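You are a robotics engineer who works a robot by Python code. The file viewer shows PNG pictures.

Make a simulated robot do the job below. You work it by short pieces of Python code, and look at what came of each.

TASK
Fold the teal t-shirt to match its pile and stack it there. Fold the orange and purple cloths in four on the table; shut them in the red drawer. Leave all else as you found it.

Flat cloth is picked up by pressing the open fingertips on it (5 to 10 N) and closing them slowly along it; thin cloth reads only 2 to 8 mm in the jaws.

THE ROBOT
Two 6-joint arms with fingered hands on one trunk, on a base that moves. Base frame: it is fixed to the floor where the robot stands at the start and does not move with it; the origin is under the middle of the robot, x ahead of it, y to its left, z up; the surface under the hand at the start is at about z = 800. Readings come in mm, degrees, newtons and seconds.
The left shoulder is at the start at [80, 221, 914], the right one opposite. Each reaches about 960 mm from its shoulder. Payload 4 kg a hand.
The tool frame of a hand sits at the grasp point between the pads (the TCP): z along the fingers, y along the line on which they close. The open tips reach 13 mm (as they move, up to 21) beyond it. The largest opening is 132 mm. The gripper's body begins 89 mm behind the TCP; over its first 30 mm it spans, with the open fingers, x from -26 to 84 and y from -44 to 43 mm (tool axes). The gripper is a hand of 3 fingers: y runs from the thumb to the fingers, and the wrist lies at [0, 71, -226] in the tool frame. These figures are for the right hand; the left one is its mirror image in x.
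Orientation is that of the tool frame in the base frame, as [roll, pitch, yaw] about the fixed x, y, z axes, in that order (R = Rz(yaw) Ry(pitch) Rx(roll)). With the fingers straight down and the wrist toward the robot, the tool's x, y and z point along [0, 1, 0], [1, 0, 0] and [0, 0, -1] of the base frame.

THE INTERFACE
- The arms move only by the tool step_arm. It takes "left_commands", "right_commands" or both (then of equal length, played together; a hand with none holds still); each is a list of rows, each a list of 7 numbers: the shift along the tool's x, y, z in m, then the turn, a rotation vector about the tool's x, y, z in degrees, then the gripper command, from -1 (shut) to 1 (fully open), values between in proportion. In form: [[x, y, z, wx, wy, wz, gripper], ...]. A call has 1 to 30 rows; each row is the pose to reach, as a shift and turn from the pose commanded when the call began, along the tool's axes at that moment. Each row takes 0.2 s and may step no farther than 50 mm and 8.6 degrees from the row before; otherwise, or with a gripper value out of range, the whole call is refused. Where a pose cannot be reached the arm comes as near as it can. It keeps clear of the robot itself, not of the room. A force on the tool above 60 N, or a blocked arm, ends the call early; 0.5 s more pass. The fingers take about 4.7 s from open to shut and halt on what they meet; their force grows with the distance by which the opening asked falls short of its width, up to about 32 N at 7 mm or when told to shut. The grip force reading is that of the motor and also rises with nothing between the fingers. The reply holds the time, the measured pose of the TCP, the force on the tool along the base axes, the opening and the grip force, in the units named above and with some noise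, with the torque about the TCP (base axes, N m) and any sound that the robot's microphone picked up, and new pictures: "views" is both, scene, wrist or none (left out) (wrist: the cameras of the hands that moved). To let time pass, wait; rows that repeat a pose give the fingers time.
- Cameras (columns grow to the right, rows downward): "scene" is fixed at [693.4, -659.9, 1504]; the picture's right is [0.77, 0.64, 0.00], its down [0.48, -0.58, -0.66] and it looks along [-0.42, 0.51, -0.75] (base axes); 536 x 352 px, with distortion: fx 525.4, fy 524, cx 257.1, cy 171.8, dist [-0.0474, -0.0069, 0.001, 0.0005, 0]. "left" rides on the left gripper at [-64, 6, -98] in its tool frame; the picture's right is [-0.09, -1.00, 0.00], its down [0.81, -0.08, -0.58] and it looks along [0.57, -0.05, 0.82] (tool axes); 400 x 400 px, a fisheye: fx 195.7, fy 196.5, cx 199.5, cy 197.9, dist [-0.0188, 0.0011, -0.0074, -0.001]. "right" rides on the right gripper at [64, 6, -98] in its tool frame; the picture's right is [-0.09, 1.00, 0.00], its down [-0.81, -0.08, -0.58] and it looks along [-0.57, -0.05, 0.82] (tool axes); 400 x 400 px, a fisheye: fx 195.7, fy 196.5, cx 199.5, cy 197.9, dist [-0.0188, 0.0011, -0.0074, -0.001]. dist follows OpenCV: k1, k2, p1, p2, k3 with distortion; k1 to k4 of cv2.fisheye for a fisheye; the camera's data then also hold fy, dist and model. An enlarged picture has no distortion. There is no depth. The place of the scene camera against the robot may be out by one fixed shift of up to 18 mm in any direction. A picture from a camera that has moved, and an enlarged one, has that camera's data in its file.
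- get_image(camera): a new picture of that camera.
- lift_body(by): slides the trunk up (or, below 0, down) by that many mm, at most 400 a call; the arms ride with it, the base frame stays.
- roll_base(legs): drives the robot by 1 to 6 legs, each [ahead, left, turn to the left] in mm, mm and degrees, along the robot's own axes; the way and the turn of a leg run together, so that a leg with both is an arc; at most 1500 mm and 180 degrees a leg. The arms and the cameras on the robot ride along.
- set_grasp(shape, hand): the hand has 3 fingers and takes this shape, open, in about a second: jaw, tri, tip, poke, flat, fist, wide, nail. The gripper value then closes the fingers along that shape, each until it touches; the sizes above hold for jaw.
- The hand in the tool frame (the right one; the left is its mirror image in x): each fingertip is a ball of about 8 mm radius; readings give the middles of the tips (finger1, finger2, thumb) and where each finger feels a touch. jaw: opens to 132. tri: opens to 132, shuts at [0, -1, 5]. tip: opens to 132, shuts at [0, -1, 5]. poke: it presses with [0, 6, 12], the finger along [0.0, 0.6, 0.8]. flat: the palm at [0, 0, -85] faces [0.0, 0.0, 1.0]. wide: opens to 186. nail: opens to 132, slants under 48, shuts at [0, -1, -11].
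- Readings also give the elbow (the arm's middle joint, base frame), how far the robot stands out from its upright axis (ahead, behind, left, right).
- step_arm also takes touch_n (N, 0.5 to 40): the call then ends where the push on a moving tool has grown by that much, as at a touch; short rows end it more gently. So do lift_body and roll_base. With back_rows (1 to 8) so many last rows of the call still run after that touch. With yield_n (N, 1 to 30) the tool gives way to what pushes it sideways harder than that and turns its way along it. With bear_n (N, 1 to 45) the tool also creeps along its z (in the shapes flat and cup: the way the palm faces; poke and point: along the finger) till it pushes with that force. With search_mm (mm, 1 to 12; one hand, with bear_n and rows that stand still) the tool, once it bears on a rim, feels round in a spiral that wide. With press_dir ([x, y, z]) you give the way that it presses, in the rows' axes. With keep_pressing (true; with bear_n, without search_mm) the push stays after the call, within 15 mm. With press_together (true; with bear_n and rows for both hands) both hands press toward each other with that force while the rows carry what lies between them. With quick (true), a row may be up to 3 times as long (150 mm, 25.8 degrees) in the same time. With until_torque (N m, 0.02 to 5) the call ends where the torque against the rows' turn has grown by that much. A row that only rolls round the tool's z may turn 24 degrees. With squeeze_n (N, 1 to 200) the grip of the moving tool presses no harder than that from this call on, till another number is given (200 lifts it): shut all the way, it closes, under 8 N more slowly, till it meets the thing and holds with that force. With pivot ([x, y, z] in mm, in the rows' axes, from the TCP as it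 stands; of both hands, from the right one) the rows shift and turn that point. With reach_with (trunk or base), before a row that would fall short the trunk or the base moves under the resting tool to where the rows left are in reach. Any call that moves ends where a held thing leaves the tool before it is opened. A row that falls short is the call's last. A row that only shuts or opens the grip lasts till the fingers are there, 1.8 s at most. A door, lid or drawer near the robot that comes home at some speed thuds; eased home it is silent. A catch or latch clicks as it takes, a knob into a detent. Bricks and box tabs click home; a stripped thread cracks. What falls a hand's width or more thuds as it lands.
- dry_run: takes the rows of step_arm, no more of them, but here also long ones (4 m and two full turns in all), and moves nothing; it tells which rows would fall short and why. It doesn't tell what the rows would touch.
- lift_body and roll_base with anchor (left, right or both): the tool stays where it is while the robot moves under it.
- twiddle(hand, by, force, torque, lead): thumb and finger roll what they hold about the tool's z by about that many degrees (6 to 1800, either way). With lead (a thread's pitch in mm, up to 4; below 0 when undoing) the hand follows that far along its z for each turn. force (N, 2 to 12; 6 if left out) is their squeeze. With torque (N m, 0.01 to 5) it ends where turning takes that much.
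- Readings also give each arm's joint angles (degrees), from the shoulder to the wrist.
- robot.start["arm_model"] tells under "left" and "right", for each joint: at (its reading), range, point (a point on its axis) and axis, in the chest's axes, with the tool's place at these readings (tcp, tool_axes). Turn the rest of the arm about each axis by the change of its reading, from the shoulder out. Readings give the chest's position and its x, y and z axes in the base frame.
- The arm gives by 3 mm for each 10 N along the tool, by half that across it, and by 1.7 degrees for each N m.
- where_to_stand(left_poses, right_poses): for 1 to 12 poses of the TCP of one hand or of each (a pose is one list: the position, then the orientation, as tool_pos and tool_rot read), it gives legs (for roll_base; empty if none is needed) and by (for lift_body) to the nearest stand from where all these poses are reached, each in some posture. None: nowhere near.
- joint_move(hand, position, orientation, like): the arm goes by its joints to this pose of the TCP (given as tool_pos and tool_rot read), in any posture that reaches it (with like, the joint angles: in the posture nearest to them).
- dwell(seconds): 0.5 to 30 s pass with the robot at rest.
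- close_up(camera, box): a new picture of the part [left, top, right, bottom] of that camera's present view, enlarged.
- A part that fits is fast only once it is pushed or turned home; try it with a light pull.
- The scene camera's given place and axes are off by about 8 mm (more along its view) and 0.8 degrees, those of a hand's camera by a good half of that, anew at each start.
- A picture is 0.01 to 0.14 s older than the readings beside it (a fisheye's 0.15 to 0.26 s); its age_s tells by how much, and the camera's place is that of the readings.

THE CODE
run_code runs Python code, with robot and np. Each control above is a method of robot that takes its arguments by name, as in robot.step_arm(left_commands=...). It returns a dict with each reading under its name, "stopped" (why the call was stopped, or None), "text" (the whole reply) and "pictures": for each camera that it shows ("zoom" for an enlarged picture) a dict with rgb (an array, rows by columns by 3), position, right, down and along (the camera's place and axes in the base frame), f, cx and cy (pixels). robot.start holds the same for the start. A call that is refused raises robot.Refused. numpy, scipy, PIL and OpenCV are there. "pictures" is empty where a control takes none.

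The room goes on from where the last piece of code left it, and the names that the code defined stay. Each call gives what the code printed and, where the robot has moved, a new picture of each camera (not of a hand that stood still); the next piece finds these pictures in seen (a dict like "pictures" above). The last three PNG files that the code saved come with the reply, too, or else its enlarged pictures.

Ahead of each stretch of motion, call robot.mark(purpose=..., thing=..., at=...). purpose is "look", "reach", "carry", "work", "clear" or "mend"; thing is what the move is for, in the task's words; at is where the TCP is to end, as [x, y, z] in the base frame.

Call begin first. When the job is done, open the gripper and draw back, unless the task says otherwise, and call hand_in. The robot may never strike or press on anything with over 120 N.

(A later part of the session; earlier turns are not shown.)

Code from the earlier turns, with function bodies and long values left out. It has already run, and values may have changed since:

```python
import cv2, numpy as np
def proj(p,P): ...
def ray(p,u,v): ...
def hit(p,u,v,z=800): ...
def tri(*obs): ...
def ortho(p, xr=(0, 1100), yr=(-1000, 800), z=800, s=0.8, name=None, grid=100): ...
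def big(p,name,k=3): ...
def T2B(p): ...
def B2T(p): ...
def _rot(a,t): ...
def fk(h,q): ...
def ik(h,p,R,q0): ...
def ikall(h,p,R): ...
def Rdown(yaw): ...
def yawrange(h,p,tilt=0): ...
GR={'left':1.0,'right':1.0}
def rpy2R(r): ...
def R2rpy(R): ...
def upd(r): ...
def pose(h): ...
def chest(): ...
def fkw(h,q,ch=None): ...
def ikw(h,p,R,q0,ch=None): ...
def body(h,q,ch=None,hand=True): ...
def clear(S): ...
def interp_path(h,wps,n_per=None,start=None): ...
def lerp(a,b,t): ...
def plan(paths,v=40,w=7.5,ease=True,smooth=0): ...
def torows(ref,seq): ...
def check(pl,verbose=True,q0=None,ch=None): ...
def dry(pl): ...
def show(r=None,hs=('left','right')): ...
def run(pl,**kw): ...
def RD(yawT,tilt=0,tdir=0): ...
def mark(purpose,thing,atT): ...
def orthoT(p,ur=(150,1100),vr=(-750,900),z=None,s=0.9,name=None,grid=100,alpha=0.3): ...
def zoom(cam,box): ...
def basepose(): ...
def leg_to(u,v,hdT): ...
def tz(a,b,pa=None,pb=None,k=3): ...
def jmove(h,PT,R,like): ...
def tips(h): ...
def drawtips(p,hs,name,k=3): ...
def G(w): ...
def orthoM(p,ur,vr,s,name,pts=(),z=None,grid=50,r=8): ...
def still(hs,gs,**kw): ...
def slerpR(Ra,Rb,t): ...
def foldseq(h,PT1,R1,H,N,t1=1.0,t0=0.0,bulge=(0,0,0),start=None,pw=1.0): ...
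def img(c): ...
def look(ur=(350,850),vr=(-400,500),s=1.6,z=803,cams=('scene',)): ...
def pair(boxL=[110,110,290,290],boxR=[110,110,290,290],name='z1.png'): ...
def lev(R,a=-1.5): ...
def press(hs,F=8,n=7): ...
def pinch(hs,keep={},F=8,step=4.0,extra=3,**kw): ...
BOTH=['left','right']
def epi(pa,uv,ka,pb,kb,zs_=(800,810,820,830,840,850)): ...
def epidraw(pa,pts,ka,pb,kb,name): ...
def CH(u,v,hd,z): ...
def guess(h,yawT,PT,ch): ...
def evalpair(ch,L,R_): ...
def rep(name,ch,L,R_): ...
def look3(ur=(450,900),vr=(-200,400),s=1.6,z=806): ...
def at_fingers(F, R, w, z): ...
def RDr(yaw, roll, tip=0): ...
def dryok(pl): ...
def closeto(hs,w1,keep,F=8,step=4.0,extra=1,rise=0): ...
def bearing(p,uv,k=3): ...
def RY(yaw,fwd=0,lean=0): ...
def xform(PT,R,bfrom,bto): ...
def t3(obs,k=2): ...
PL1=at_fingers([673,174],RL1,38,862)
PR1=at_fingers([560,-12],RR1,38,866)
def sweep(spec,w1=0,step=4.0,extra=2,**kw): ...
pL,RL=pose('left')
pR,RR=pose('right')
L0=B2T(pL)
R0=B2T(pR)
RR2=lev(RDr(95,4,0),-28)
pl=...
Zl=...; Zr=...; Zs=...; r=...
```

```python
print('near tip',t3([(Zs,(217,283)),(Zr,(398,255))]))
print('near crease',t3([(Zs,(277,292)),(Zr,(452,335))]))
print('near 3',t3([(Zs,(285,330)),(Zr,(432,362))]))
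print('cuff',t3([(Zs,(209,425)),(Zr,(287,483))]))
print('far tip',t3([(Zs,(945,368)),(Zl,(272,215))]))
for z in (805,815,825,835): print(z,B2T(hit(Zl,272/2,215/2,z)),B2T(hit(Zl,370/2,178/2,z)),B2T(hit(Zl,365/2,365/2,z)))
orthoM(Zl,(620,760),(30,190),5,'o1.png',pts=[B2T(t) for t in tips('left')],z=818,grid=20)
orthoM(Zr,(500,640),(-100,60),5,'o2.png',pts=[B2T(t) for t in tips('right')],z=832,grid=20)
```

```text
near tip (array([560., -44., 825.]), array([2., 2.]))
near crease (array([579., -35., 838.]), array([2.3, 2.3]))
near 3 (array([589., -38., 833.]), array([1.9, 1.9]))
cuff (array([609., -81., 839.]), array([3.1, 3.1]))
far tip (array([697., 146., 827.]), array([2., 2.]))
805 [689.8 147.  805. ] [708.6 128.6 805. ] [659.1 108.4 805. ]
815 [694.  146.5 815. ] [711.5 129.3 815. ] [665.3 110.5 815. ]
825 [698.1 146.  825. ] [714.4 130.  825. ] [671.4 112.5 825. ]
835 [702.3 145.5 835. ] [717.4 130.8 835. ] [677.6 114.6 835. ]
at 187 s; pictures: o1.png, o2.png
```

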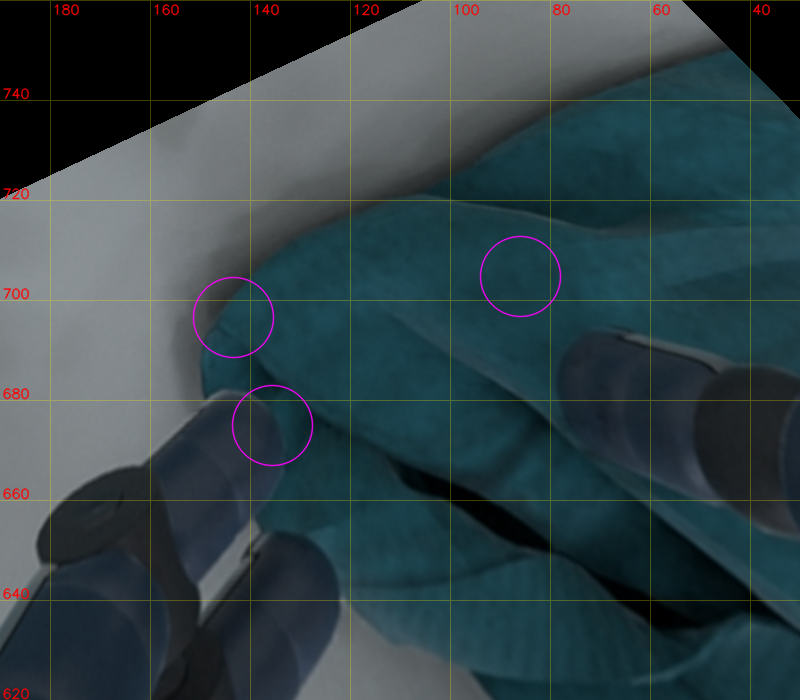

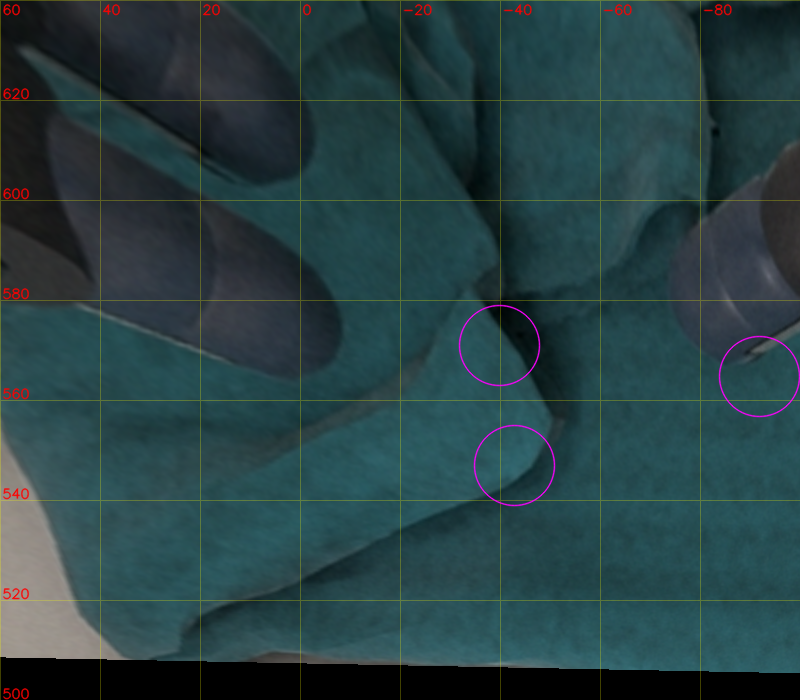

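```python
p=img('right'); pR,RR=pose('right')
for nm,px in (('knuckle',(87,247)),('mid',(138,212)),('tip',(160,193))):
    d=RR.T@ray(p,*px); o=RR.T@(np.array(p['position'])-pR)
    print(nm,[(o+d*(x-o[0])/d[0]).round() for x in (0,10)])
def at_thumb(Tb,R,w):
    return np.array(Tb,float)+B2T(R[:,1])*(w/2+9)-B2T(R[:,2])*4
RR3=lev(RDr(95,4,0),-35)
RL2=lev(RD(105),-0.5)
PLa=at_thumb([700,111,850],RL2,40); PLb=at_thumb([700,111,816],RL2,40)
PRa=at_thumb([558,-72,821],RR3,40); PRb=at_thumb([554,-25,818.5],RR3,40)
print(PLb,PRa,PRb)
pl=plan({'left':[(T2B(PLa),RL2,None),(T2B(PLb),None,None)],'right':[(T2B(PRa),RR3,None),(T2B(PRb),None,None)]},v=16,w=5)
check(pl); print(dryok(pl))
```

```text
knuckle [array([  0., -59., -42.]), array([ 10., -49., -51.])]
mid [array([  0., -36., -16.]), array([ 10., -29., -28.])]
tip [array([  0., -26.,   2.]), array([ 10., -21., -13.])]
[692.5 139.  820.3] [554.7 -50.7 840.9] [550.7  -3.7 838.4]
left rows 7 ikerr 0.0 jump 3 clear {'table': 95, 'wallL': 270, 'wallR': 731, 'wallB': 278} 
   qmin [-22.   9.  89.  16. -69. 147.] qmax [-20.  12.  94.  21. -64. 155.] end [-20.   9.  89.  21. -64. 147.]
right rows 7 ikerr 0.0 jump 2 clear {'table': 90, 'wallL': 663, 'wallR': 478, 'wallB': 446} 
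   qmin [   3.    4.   93.   -6.  -96. -128.] qmax [   8.    9.   98.   -1.  -95. -123.] end [   3.    4.   98.   -2.  -96. -123.]
   arm-arm 118
True
at 187 s; pictures: scene
```

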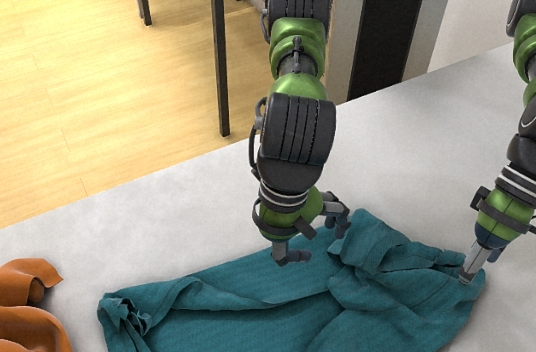

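```python
mark('mend','teal t-shirt',PRb)
r=run(pl); show(r); print([B2T(t) for t in tips('right')])
pair([100,100,300,300],[100,100,300,300]); big(zoom('scene',[290,190,500,340]),'z2.png',2)
```

```text
left T [692.2 139.1 821.1] yaw 105 z [  -1.    1. -100.] F [-1.5  2.   0.8] w 39.2 gf 0.0 q [-20.   8.  90.  21. -65. 147.]
right T [550.6  -3.6 838. ] yaw 97 z [  1.  57. -82.] F [ 1.6 -1.   0.4] w 39.6 gf 0.0 q [   3.    4.   98.   -2.  -96. -122.]
t 188.6 chestT [ 201.5  346.9 1400.1] base [318.4, 241.5, -47.5]
[array([535.7,  20.7, 848.2]), array([559.7,  23.5, 849.7]), array([553. , -25.4, 818.2])]
at 189 s; pictures: scene, right, left, z1.png, z2.png
```

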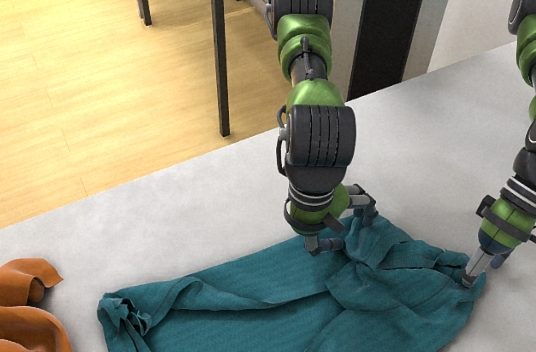

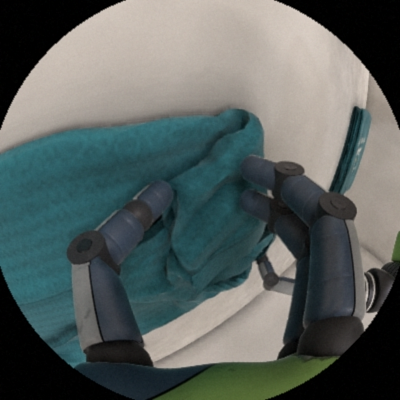

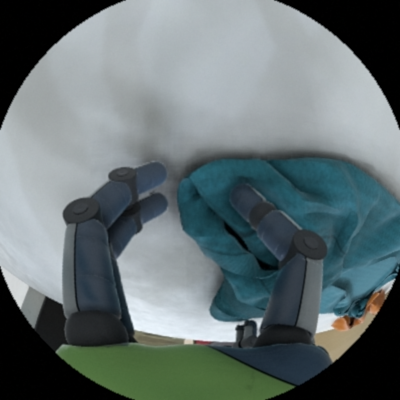

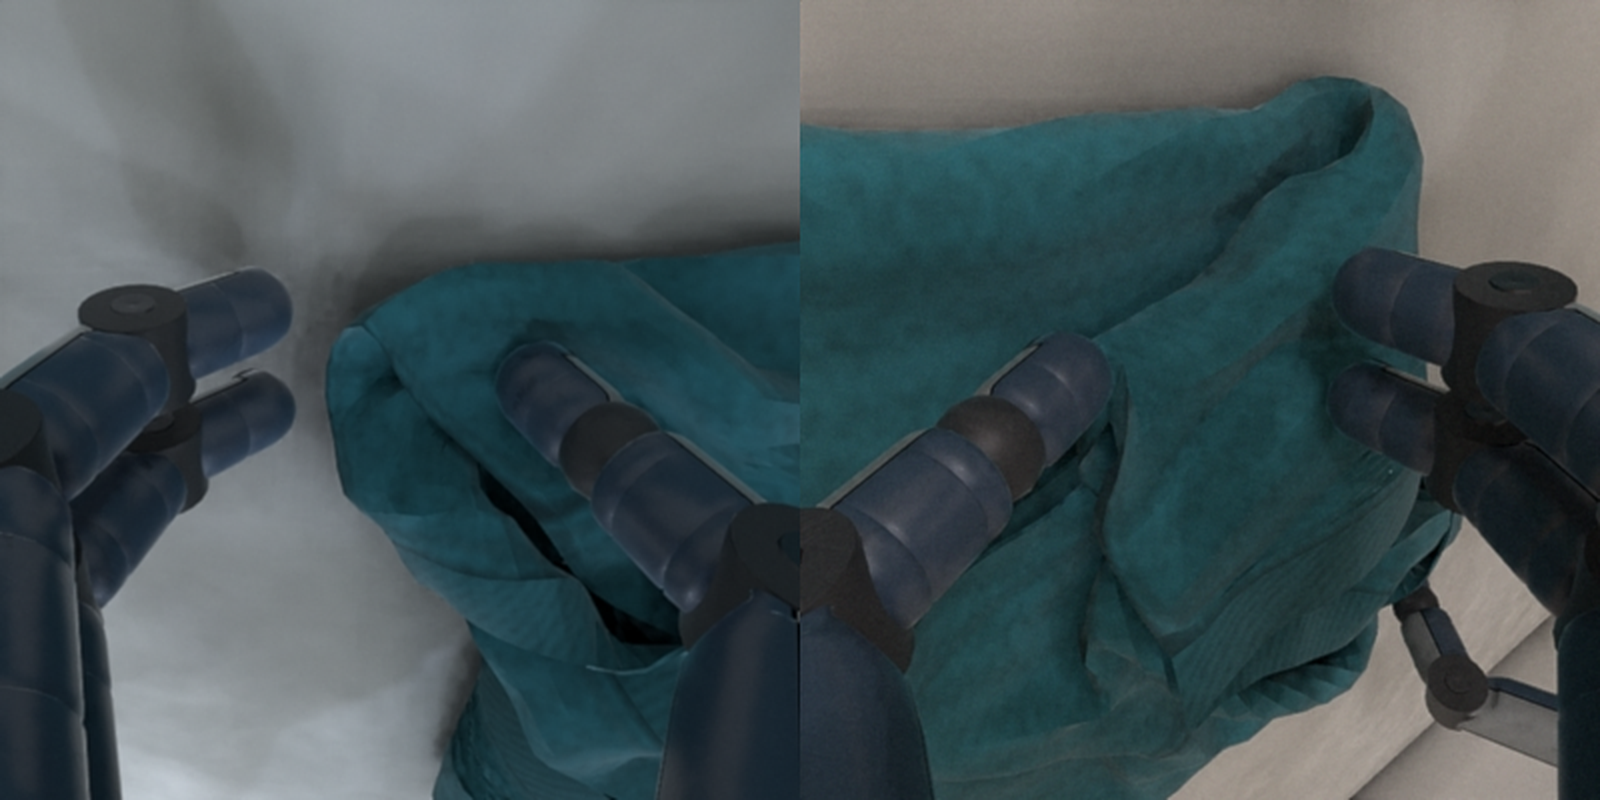

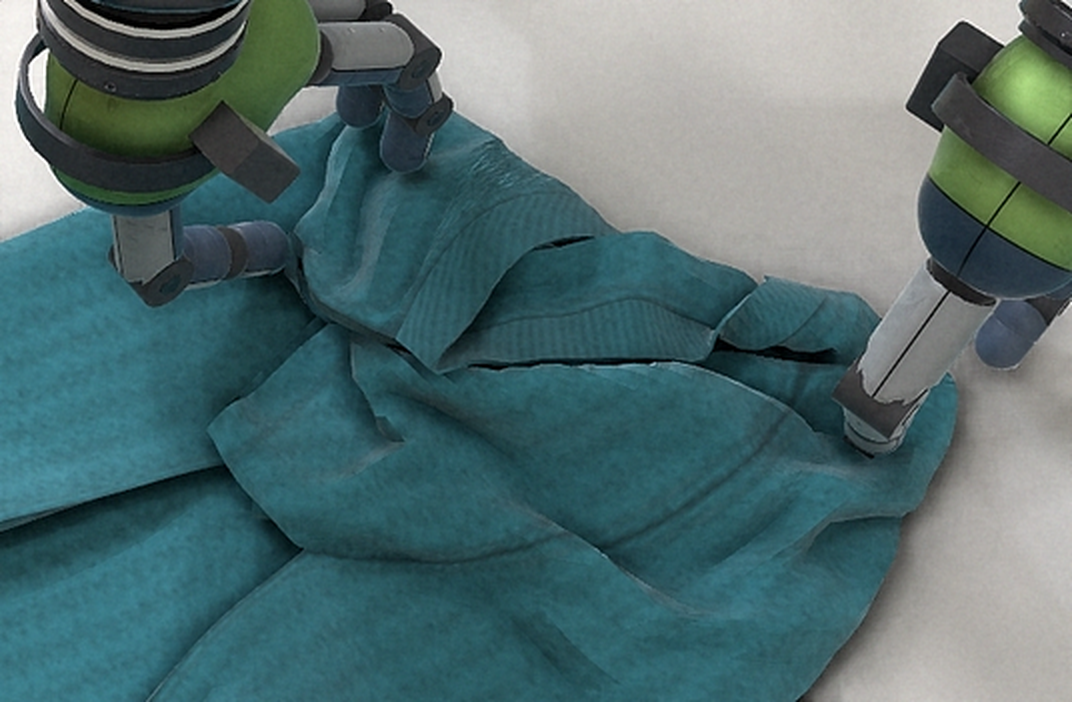

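```python
RR4=lev(RDr(95,3,0),0)
seq=[]
for k in range(1,8):
    t=k/7; R=slerpR(RR3,RR4,t); seq.append((T2B(at_thumb([554,-25,818.5-1.5*t],R,40)),R,G(40)))
mark('mend','teal t-shirt',B2T(seq[-1][0]))
pl={'right':seq,'left':[(T2B(PLb+[0,0,-min(3,k*0.6)]),RL2,G(40)) for k in range(1,8)]}
check(pl); r=run(pl); show(r); print([B2T(t) for t in tips('right')]); print(r['text'][-900:])
pair([100,100,300,300],[100,100,300,300])
```

```text
right rows 7 ikerr 0.0 jump 6 clear {'table': 94, 'wallL': 641, 'wallR': 543, 'wallB': 455} 
   qmin [ -18.   -4.  100.  -38.  -94. -121.] qmax [   0.    3.  105.   -7.  -88. -103.] end [ -18.   -4.  104.  -38.  -88. -103.]
left rows 7 ikerr 0.0 jump 1 clear {'table': 92, 'wallL': 269, 'wallR': 752, 'wallB': 278} 
   qmin [-20.   9.  89.  21. -64. 146.] qmax [-20.   9.  89.  21. -64. 147.] end [-20.   9.  89.  21. -64. 146.]
   arm-arm 63
left T [692.8 139.4 818.4] yaw 105 z [  -0.    1. -100.] F [-2.3  2.   2.8] w 40.0 gf 0.0 q [-20.   9.  89.  20. -64. 147.]
right T [551.    4.4 822.8] yaw 95 z [   5.    1. -100.] F [-0.  -0.2  4.3] w 39.8 gf 0.1 q [ -18.   -4.  104.  -38.  -88. -104.]
t 191.4 chestT [ 200.5  347.7 1400.2] base [318.4, 241.5, -47.5]
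[array([536.7,  30.5, 817. ]), array([561.2,  33.1, 818.2]), array([553.1, -24.8, 818.8])]
, 27.8, 4.7], [0.0, -28.9, 3.8]]
left_joint angles: [-20.2, 8.7, 0.0, 89.4, 20.5, -64.1, 146.7]
left_elbow: [572.0, 245.0, 1035.0]
right_tool_pos: [508.9, -211.2, 822.8]
right_tool_rot: [179.7, 3.1, 162.2]
right_ft_force: [-0.1, -0.2, 4.3]
right_moment: [0.17, -0.02, 0.0]
right_gripper_width: 39.8
right_grasp_force: 0.1
right_shape: jaw
right_fingertips: [[12.1, 27.2, 5.3], [-12.5, 27.6, 5.4], [0.7, -29.3, 3.8]]
right_joint angles: [-18.1, -4.0, 0.0, 104.5, -38.1, -88.4, -103.8]
right_elbow: [220.0, 30.0, 1024.0]
left joints allow a turn about the tool's z of: [90.0, -20.0]
right joints allow a turn about the tool's z of: [40.0, -60.0]
trunk travel left (down, up): [-653.0, 187.0]
robot x, y, heading: [318.4, 241.5, -47.5]
stands out: [610.0, 290.0, 310.0, 310.0]
chest position: [320.4, 241.7, 1400.2]
chest axes: [[0.6715, -0.741, -0.0012], [0.741, 0.6715, 0.0002], [0.0007, -0.001, 1.0]]
at 191 s; pictures: scene, right, z1.png
```

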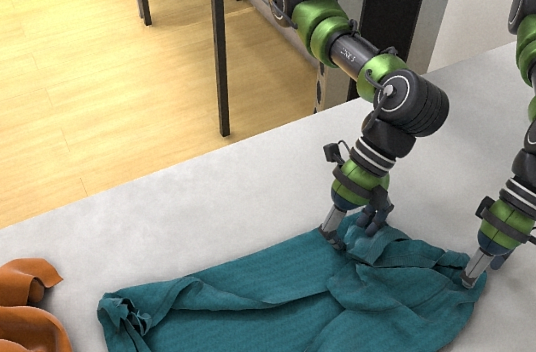

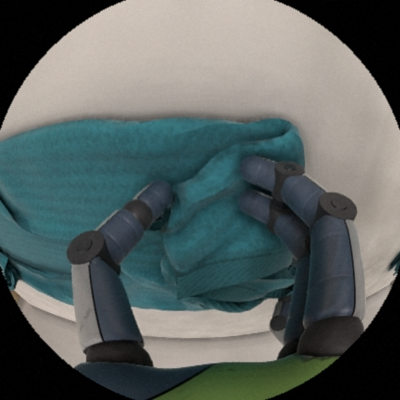

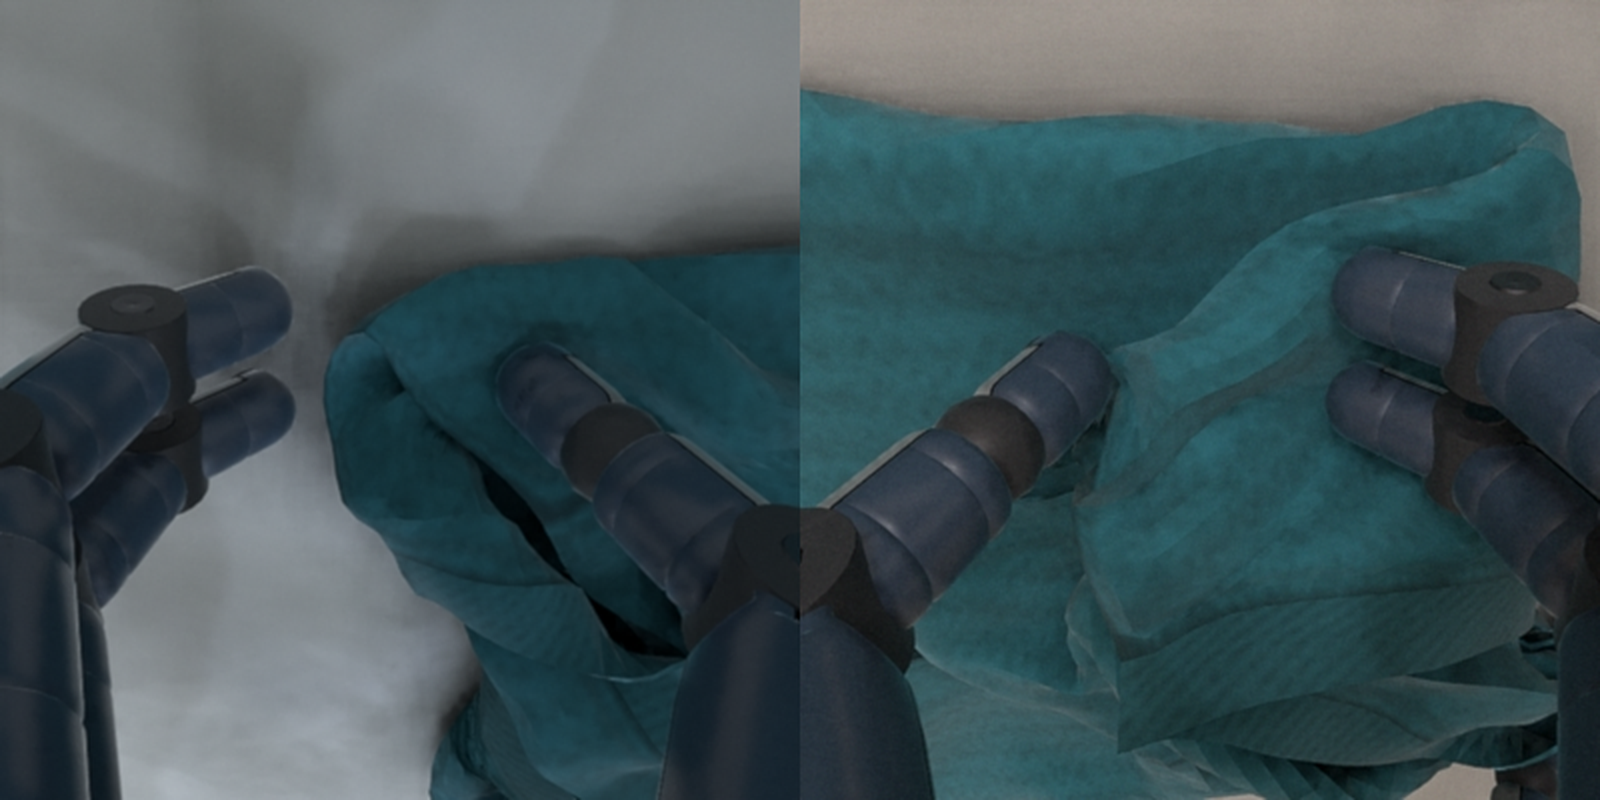

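```python
def at_fing(Fb,R,w):
    return np.array(Fb,float)-B2T(R[:,1])*(w/2+8)-B2T(R[:,2])*5
PRc=at_thumb([554,-25,817],RR4,40); Fb=PRc+B2T(RR4[:,1])*28+B2T(RR4[:,2])*5
seqR=[];seqL=[]; n=10
for k in range(1,n+4):
    t=min(1,k/n); w=40*(1-t); we=max(w,8)
    RL_=lev(RL2,3.0*min(1,k/2))
    seqL.append((T2B(at_thumb([700,111,811.5],RL_,we)),RL_,G(w)))
    seqR.append((T2B(at_fing(Fb+[0,0,-0.7*min(1,k/2)],RR4,we)),RR4,G(w)))
mark('mend','teal t-shirt',B2T(seqR[-1][0]))
r=run({'left':seqL,'right':seqR}); show(r); pair([100,100,300,300],[100,100,300,300])
```

```text
left T [696.4 123.8 814.7] yaw 105 z [   2.   -4. -100.] F [-1.7  2.4  1.8] w 5.9 gf 32.4 q [-20.   9.  88.  23. -60. 145.]
right T [550.5  19.2 819.5] yaw 95 z [   5.   -0. -100.] F [ 0.1 -1.   4. ] w 9.9 gf 32.2 q [ -21.   -4.  104.  -39.  -90. -102.]
t 194.6 chestT [ 200.8  347.5 1400.2] base [318.4, 241.5, -47.5]
at 195 s; pictures: scene, right, left, z1.png
```

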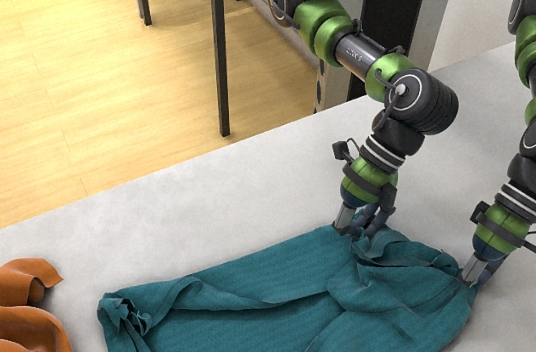

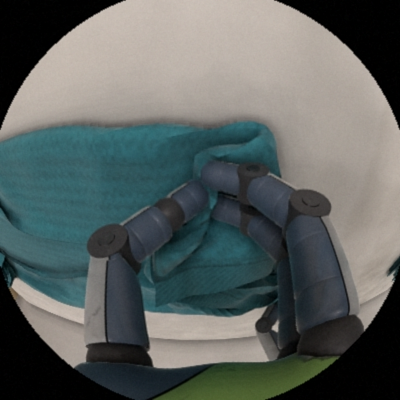

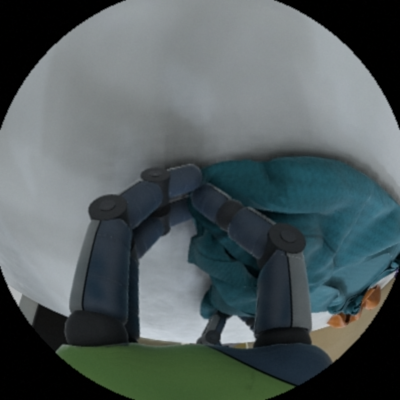

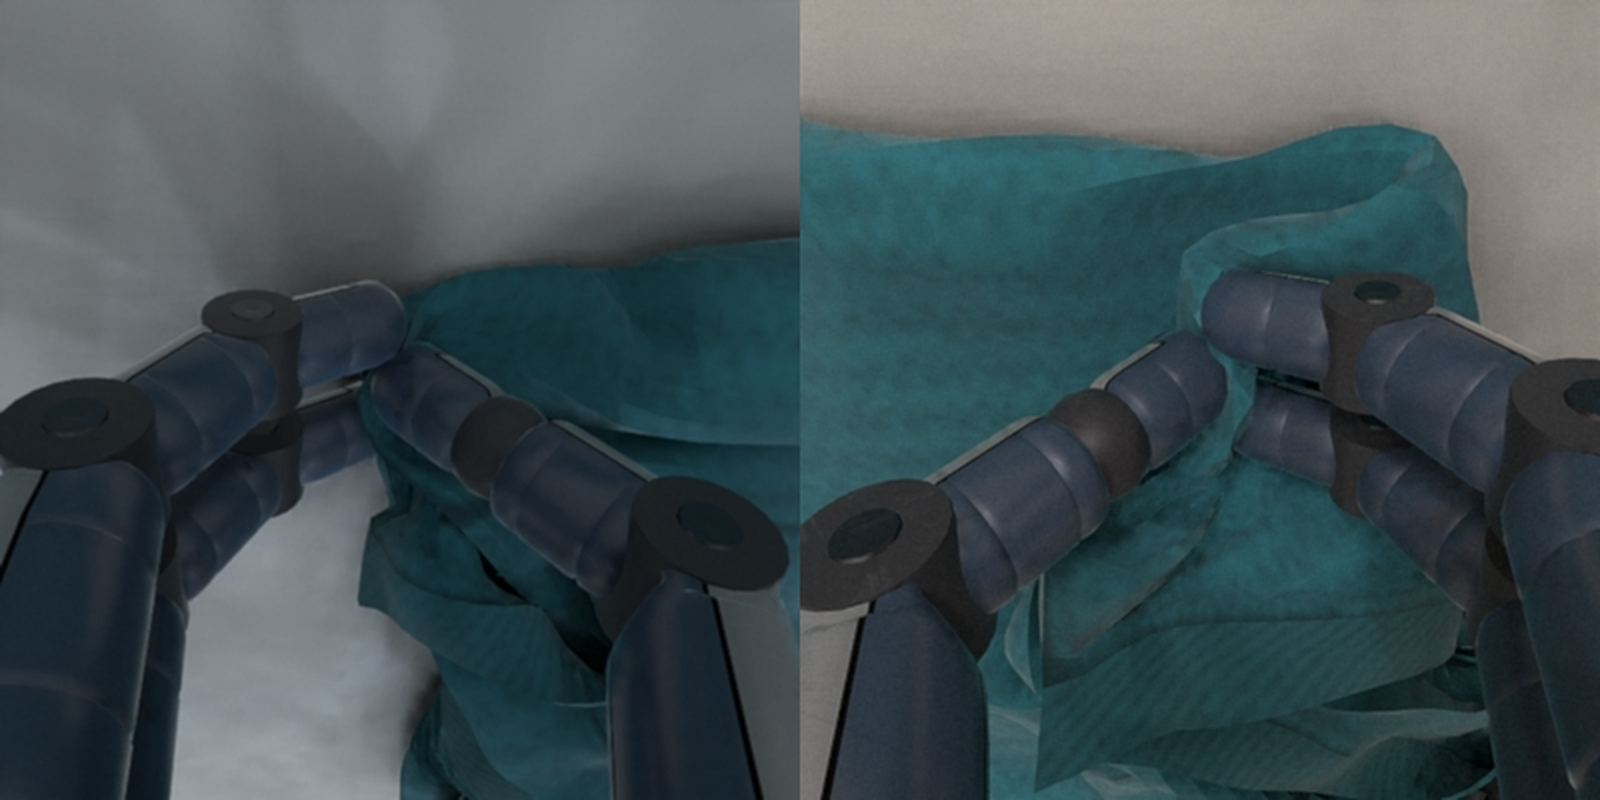

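```python
pL,RL=pose('left'); pR,RR=pose('right'); L0=B2T(pL); R0=B2T(pR)
mark('mend','teal t-shirt',R0+[-5,12,60])
pl=plan({'left':[(T2B(L0+[8,0,55]),None,-1)],'right':[(T2B(R0+[-5,12,60]),None,-1)]},v=16)
r=run(pl); show(r); pair([80,80,320,320],[80,80,320,320]); big(zoom('scene',[290,170,520,340]),'z2.png',2)
```

```text
left T [705.  123.3 868.6] yaw 105 z [   2.   -4. -100.] F [-1.5  2.2 -0.9] w 5.7 gf 31.7 q [-20.  10.  95.  21. -68. 148.]
right T [545.5  31.7 878.6] yaw 95 z [   5.    0. -100.] F [ 0.1 -0.3  0.2] w 9.5 gf 32.3 q [ -23.   -4.  114.  -40.  -99. -106.]
t 196.6 chestT [ 201.5  347.1 1400.1] base [318.4, 241.5, -47.5]
at 197 s; pictures: scene, right, left, z1.png, z2.png
```

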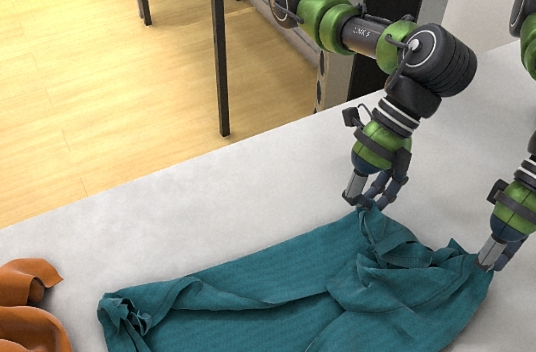

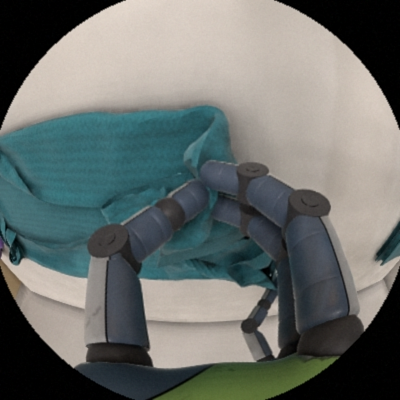

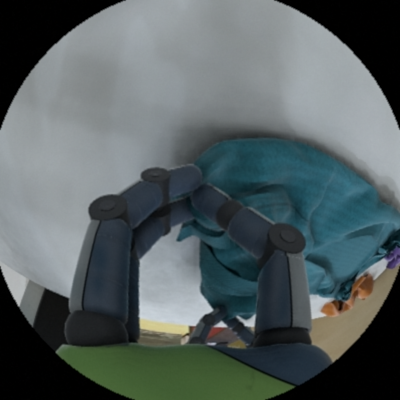

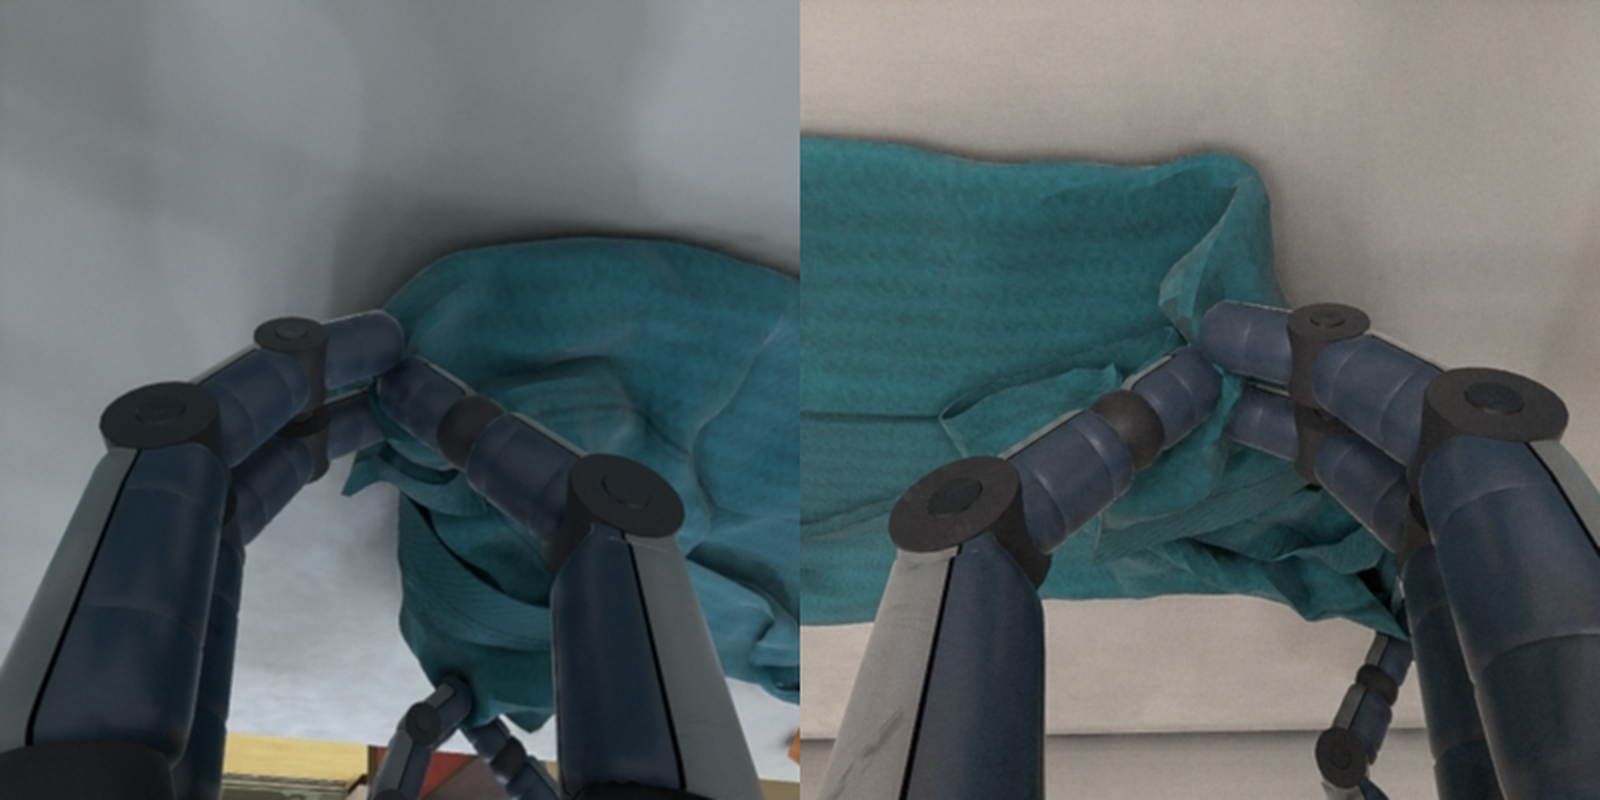

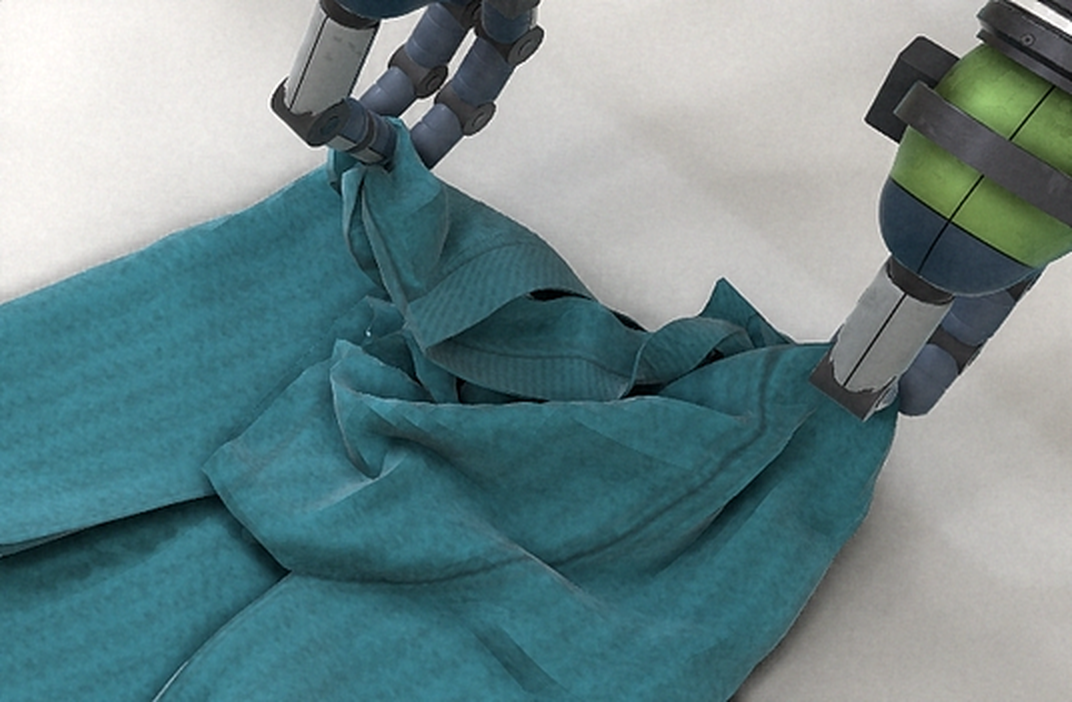

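```python
mark('mend','teal t-shirt',[507,50,1040])
pl=plan({'left':[(T2B([728,95,950]),RD(98),-1),(T2B([748,55,1040]),RD(92),-1)],'right':[(T2B([522,40,955]),RDr(100,5),-1),(T2B([507,55,1035]),RDr(104,6),-1)]},v=24,smooth=1)
check(pl)
if dryok(pl):
    r=run(pl); show(r); big(zoom('scene',[230,100,536,352]),'z2.png',2); pair([40,40,360,360],[40,40,360,360])
```

```text
left rows 10 ikerr 0.0 jump 3 clear {'table': 155, 'wallL': 272, 'wallR': 670, 'wallB': 220} 
   qmin [-21.  12.  90.  22. -91. 146.] qmax [-20.  34.  94.  26. -70. 148.] end [-21.  34.  90.  26. -91. 146.]
right rows 10 ikerr 1.4 jump 4 clear {'table': 162, 'wallL': 639, 'wallR': 647, 'wallB': 471} 
   qmin [ -25.   -5.  116.  -42. -115. -128.] qmax [ -23.   -1.  140.  -40. -100. -108.] end [ -25.   -1.  140.  -42. -115. -128.]
   arm-arm 59
left T [ 747.5   54.7 1039.7] yaw 92 z [  -0.    1. -100.] F [-1.7  2.5 -1.3] w 5.7 gf 31.7 q [-21.  34.  90.  26. -92. 146.]
right T [ 506.5   54.6 1034.3] yaw 104 z [ 10.   3. -99.] F [ 0.7 -0.6  0.4] w 9.2 gf 32.0 q [ -26.   -1.  140.  -42. -115. -128.]
t 199.8 chestT [ 201.9  346.7 1400.1] base [318.4, 241.5, -47.5]
at 200 s; pictures: scene, right, left, z2.png, z1.png
```

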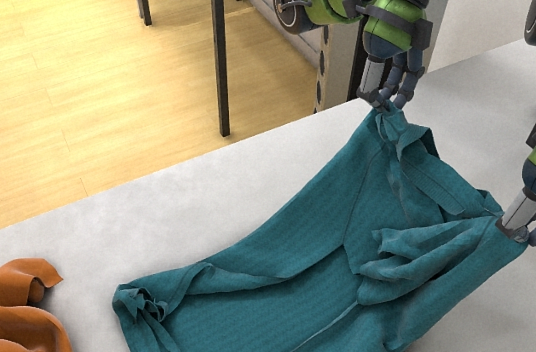

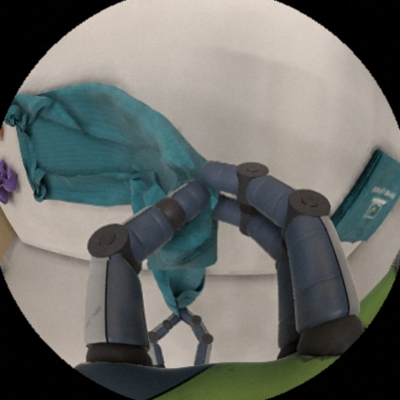

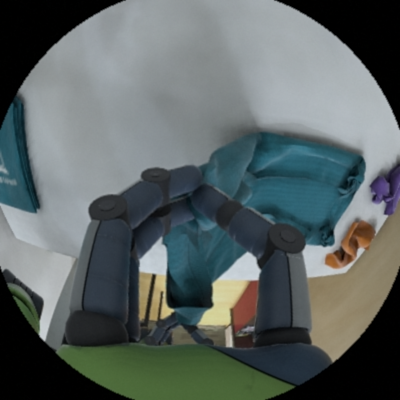

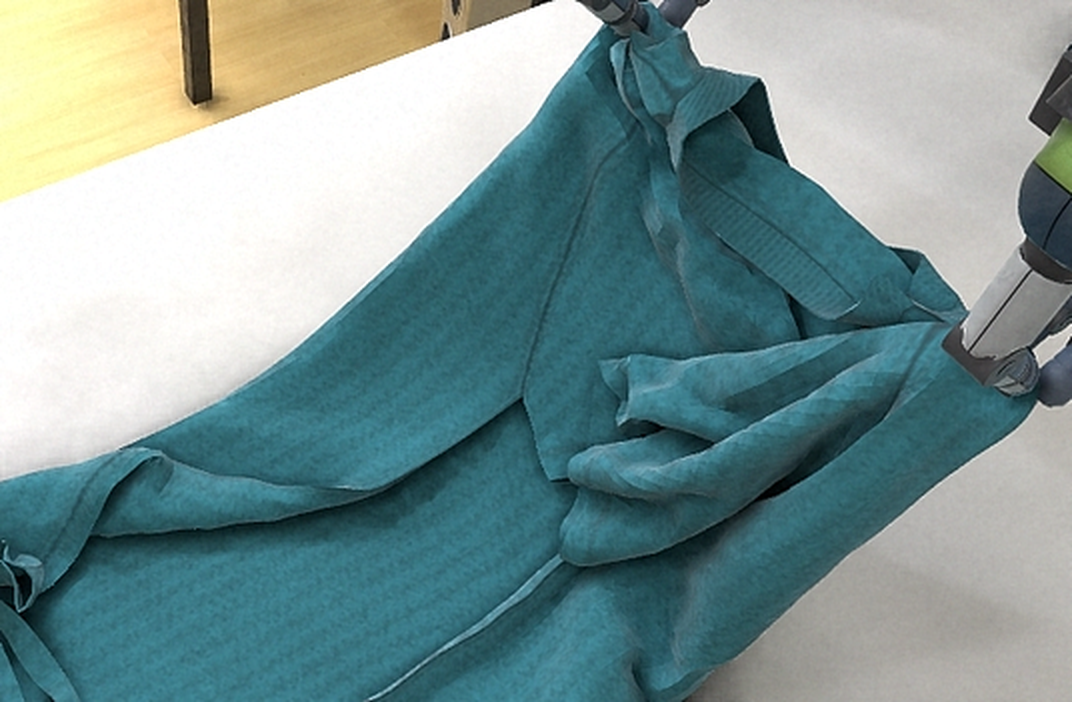

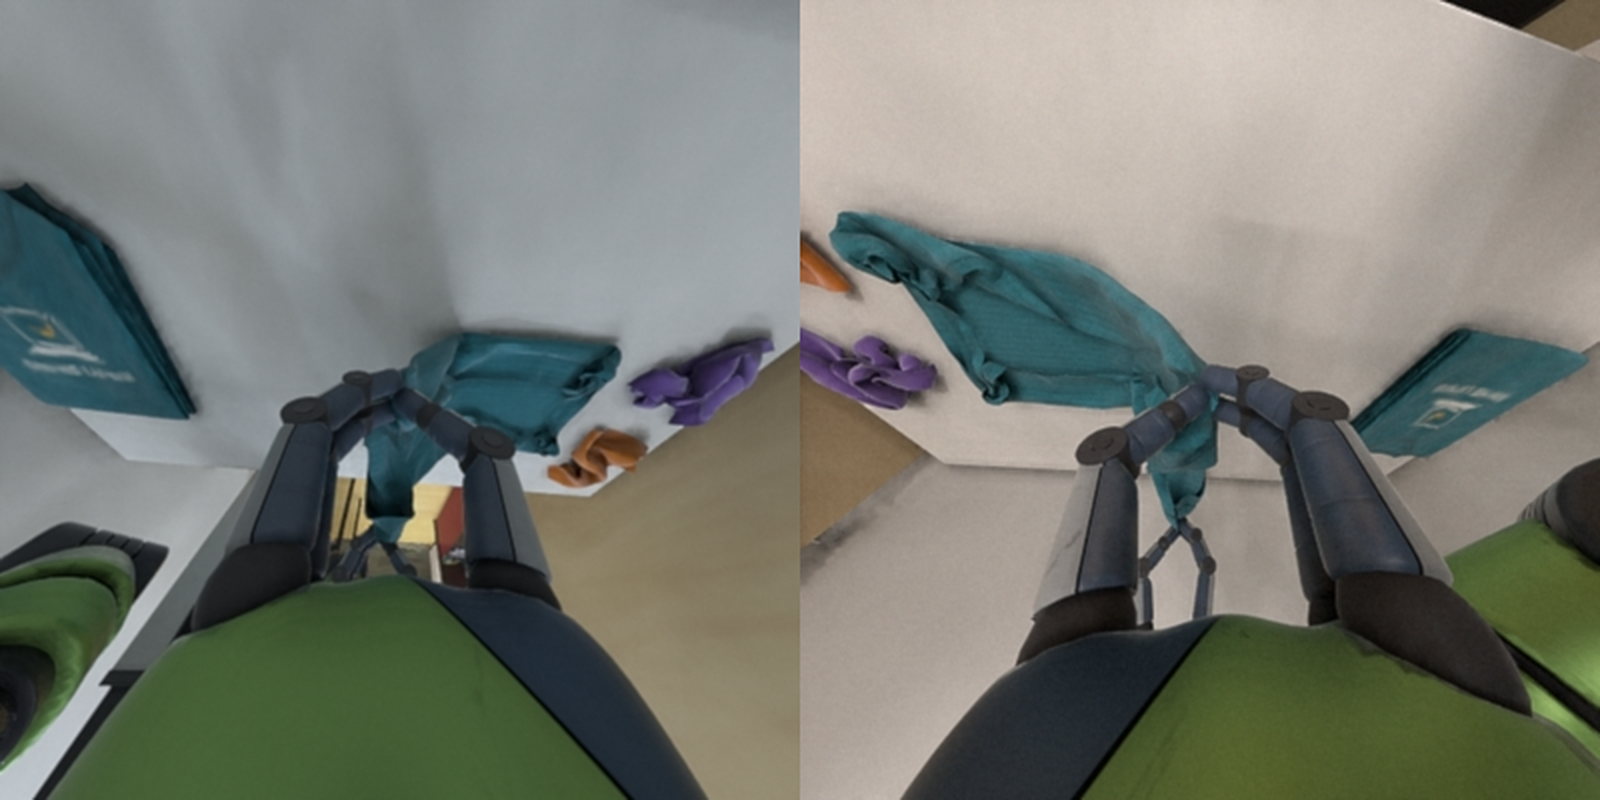

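```python
for b in [(201,349,-24.5),(201,400,-24.5),(201,400,-32),(160,400,-24.5),(130,380,-24.5)]:
    ch=CH(*b,1400); print(b)
    rep(' v255',ch,((750,255,828),90,15,-90),((505,255,830),105,15,-65))
    rep(' v275',ch,((750,275,828),90,20,-100),((505,275,830),105,15,-55))
look3(ur=(420,850),vr=(-450,50),s=2,z=812)
```

```text
(201, 349, -24.5)
 v255 err 0 0 aa -7 tab 98 wL 257 wR 736 qL [  5.   4.  92.  52. -78. 106.] qR [ -67.    0.   97.  -54. -115.  -78.]
 v275 err 0 0 aa -18 tab 92 wL 252 wR 737 qL [ 10.   5.  89.  59. -82. 103.] qR [ -69.    1.   96.  -54. -115.  -74.]
(201, 400, -24.5)
 v255 err 0 0 aa 16 tab 98 wL 210 wR 767 qL [ -1.   7.  88.  51. -72. 110.] qR [ -61.   -5.  102.  -55. -110.  -82.]
 v275 err 0 0 aa 17 tab 92 wL 208 wR 769 qL [  4.   7.  86.  58. -76. 106.] qR [ -64.   -4.  102.  -54. -110.  -78.]
(201, 400, -32)
 v255 err 0 0 aa 10 tab 98 wL 229 wR 783 qL [  8.   3.  93.  51. -74. 110.] qR [ -65.   -1.   99.  -55. -107.  -84.]
 v275 err 0 0 aa 6 tab 92 wL 225 wR 785 qL [ 13.   3.  92.  58. -78. 106.] qR [ -68.   -1.   99.  -55. -108.  -80.]
(160, 400, -24.5)
 v255 err 0 0 aa 6 tab 98 wL 212 wR 785 qL [  1.  13.  80.  52. -73. 107.] qR [ -57.    0.   97.  -55. -107.  -84.]
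 v275 err 0 0 aa 8 tab 92 wL 210 wR 787 qL [  6.  13.  78.  58. -77. 104.] qR [ -60.    1.   97.  -55. -107.  -80.]
(130, 380, -24.5)
 v255 err 0 0 aa -8 tab 98 wL 232 wR 770 qL [  4.  17.  75.  53. -75. 104.] qR [ -57.    6.   90.  -55. -106.  -83.]
 v275 err 0 0 aa -8 tab 92 wL 230 wR 771 qL [  9.  17.  73.  59. -79. 101.] qR [ -60.    6.   90.  -54. -106.  -80.]
at 200 s; pictures: o1.png, o2.png, o3.png
```

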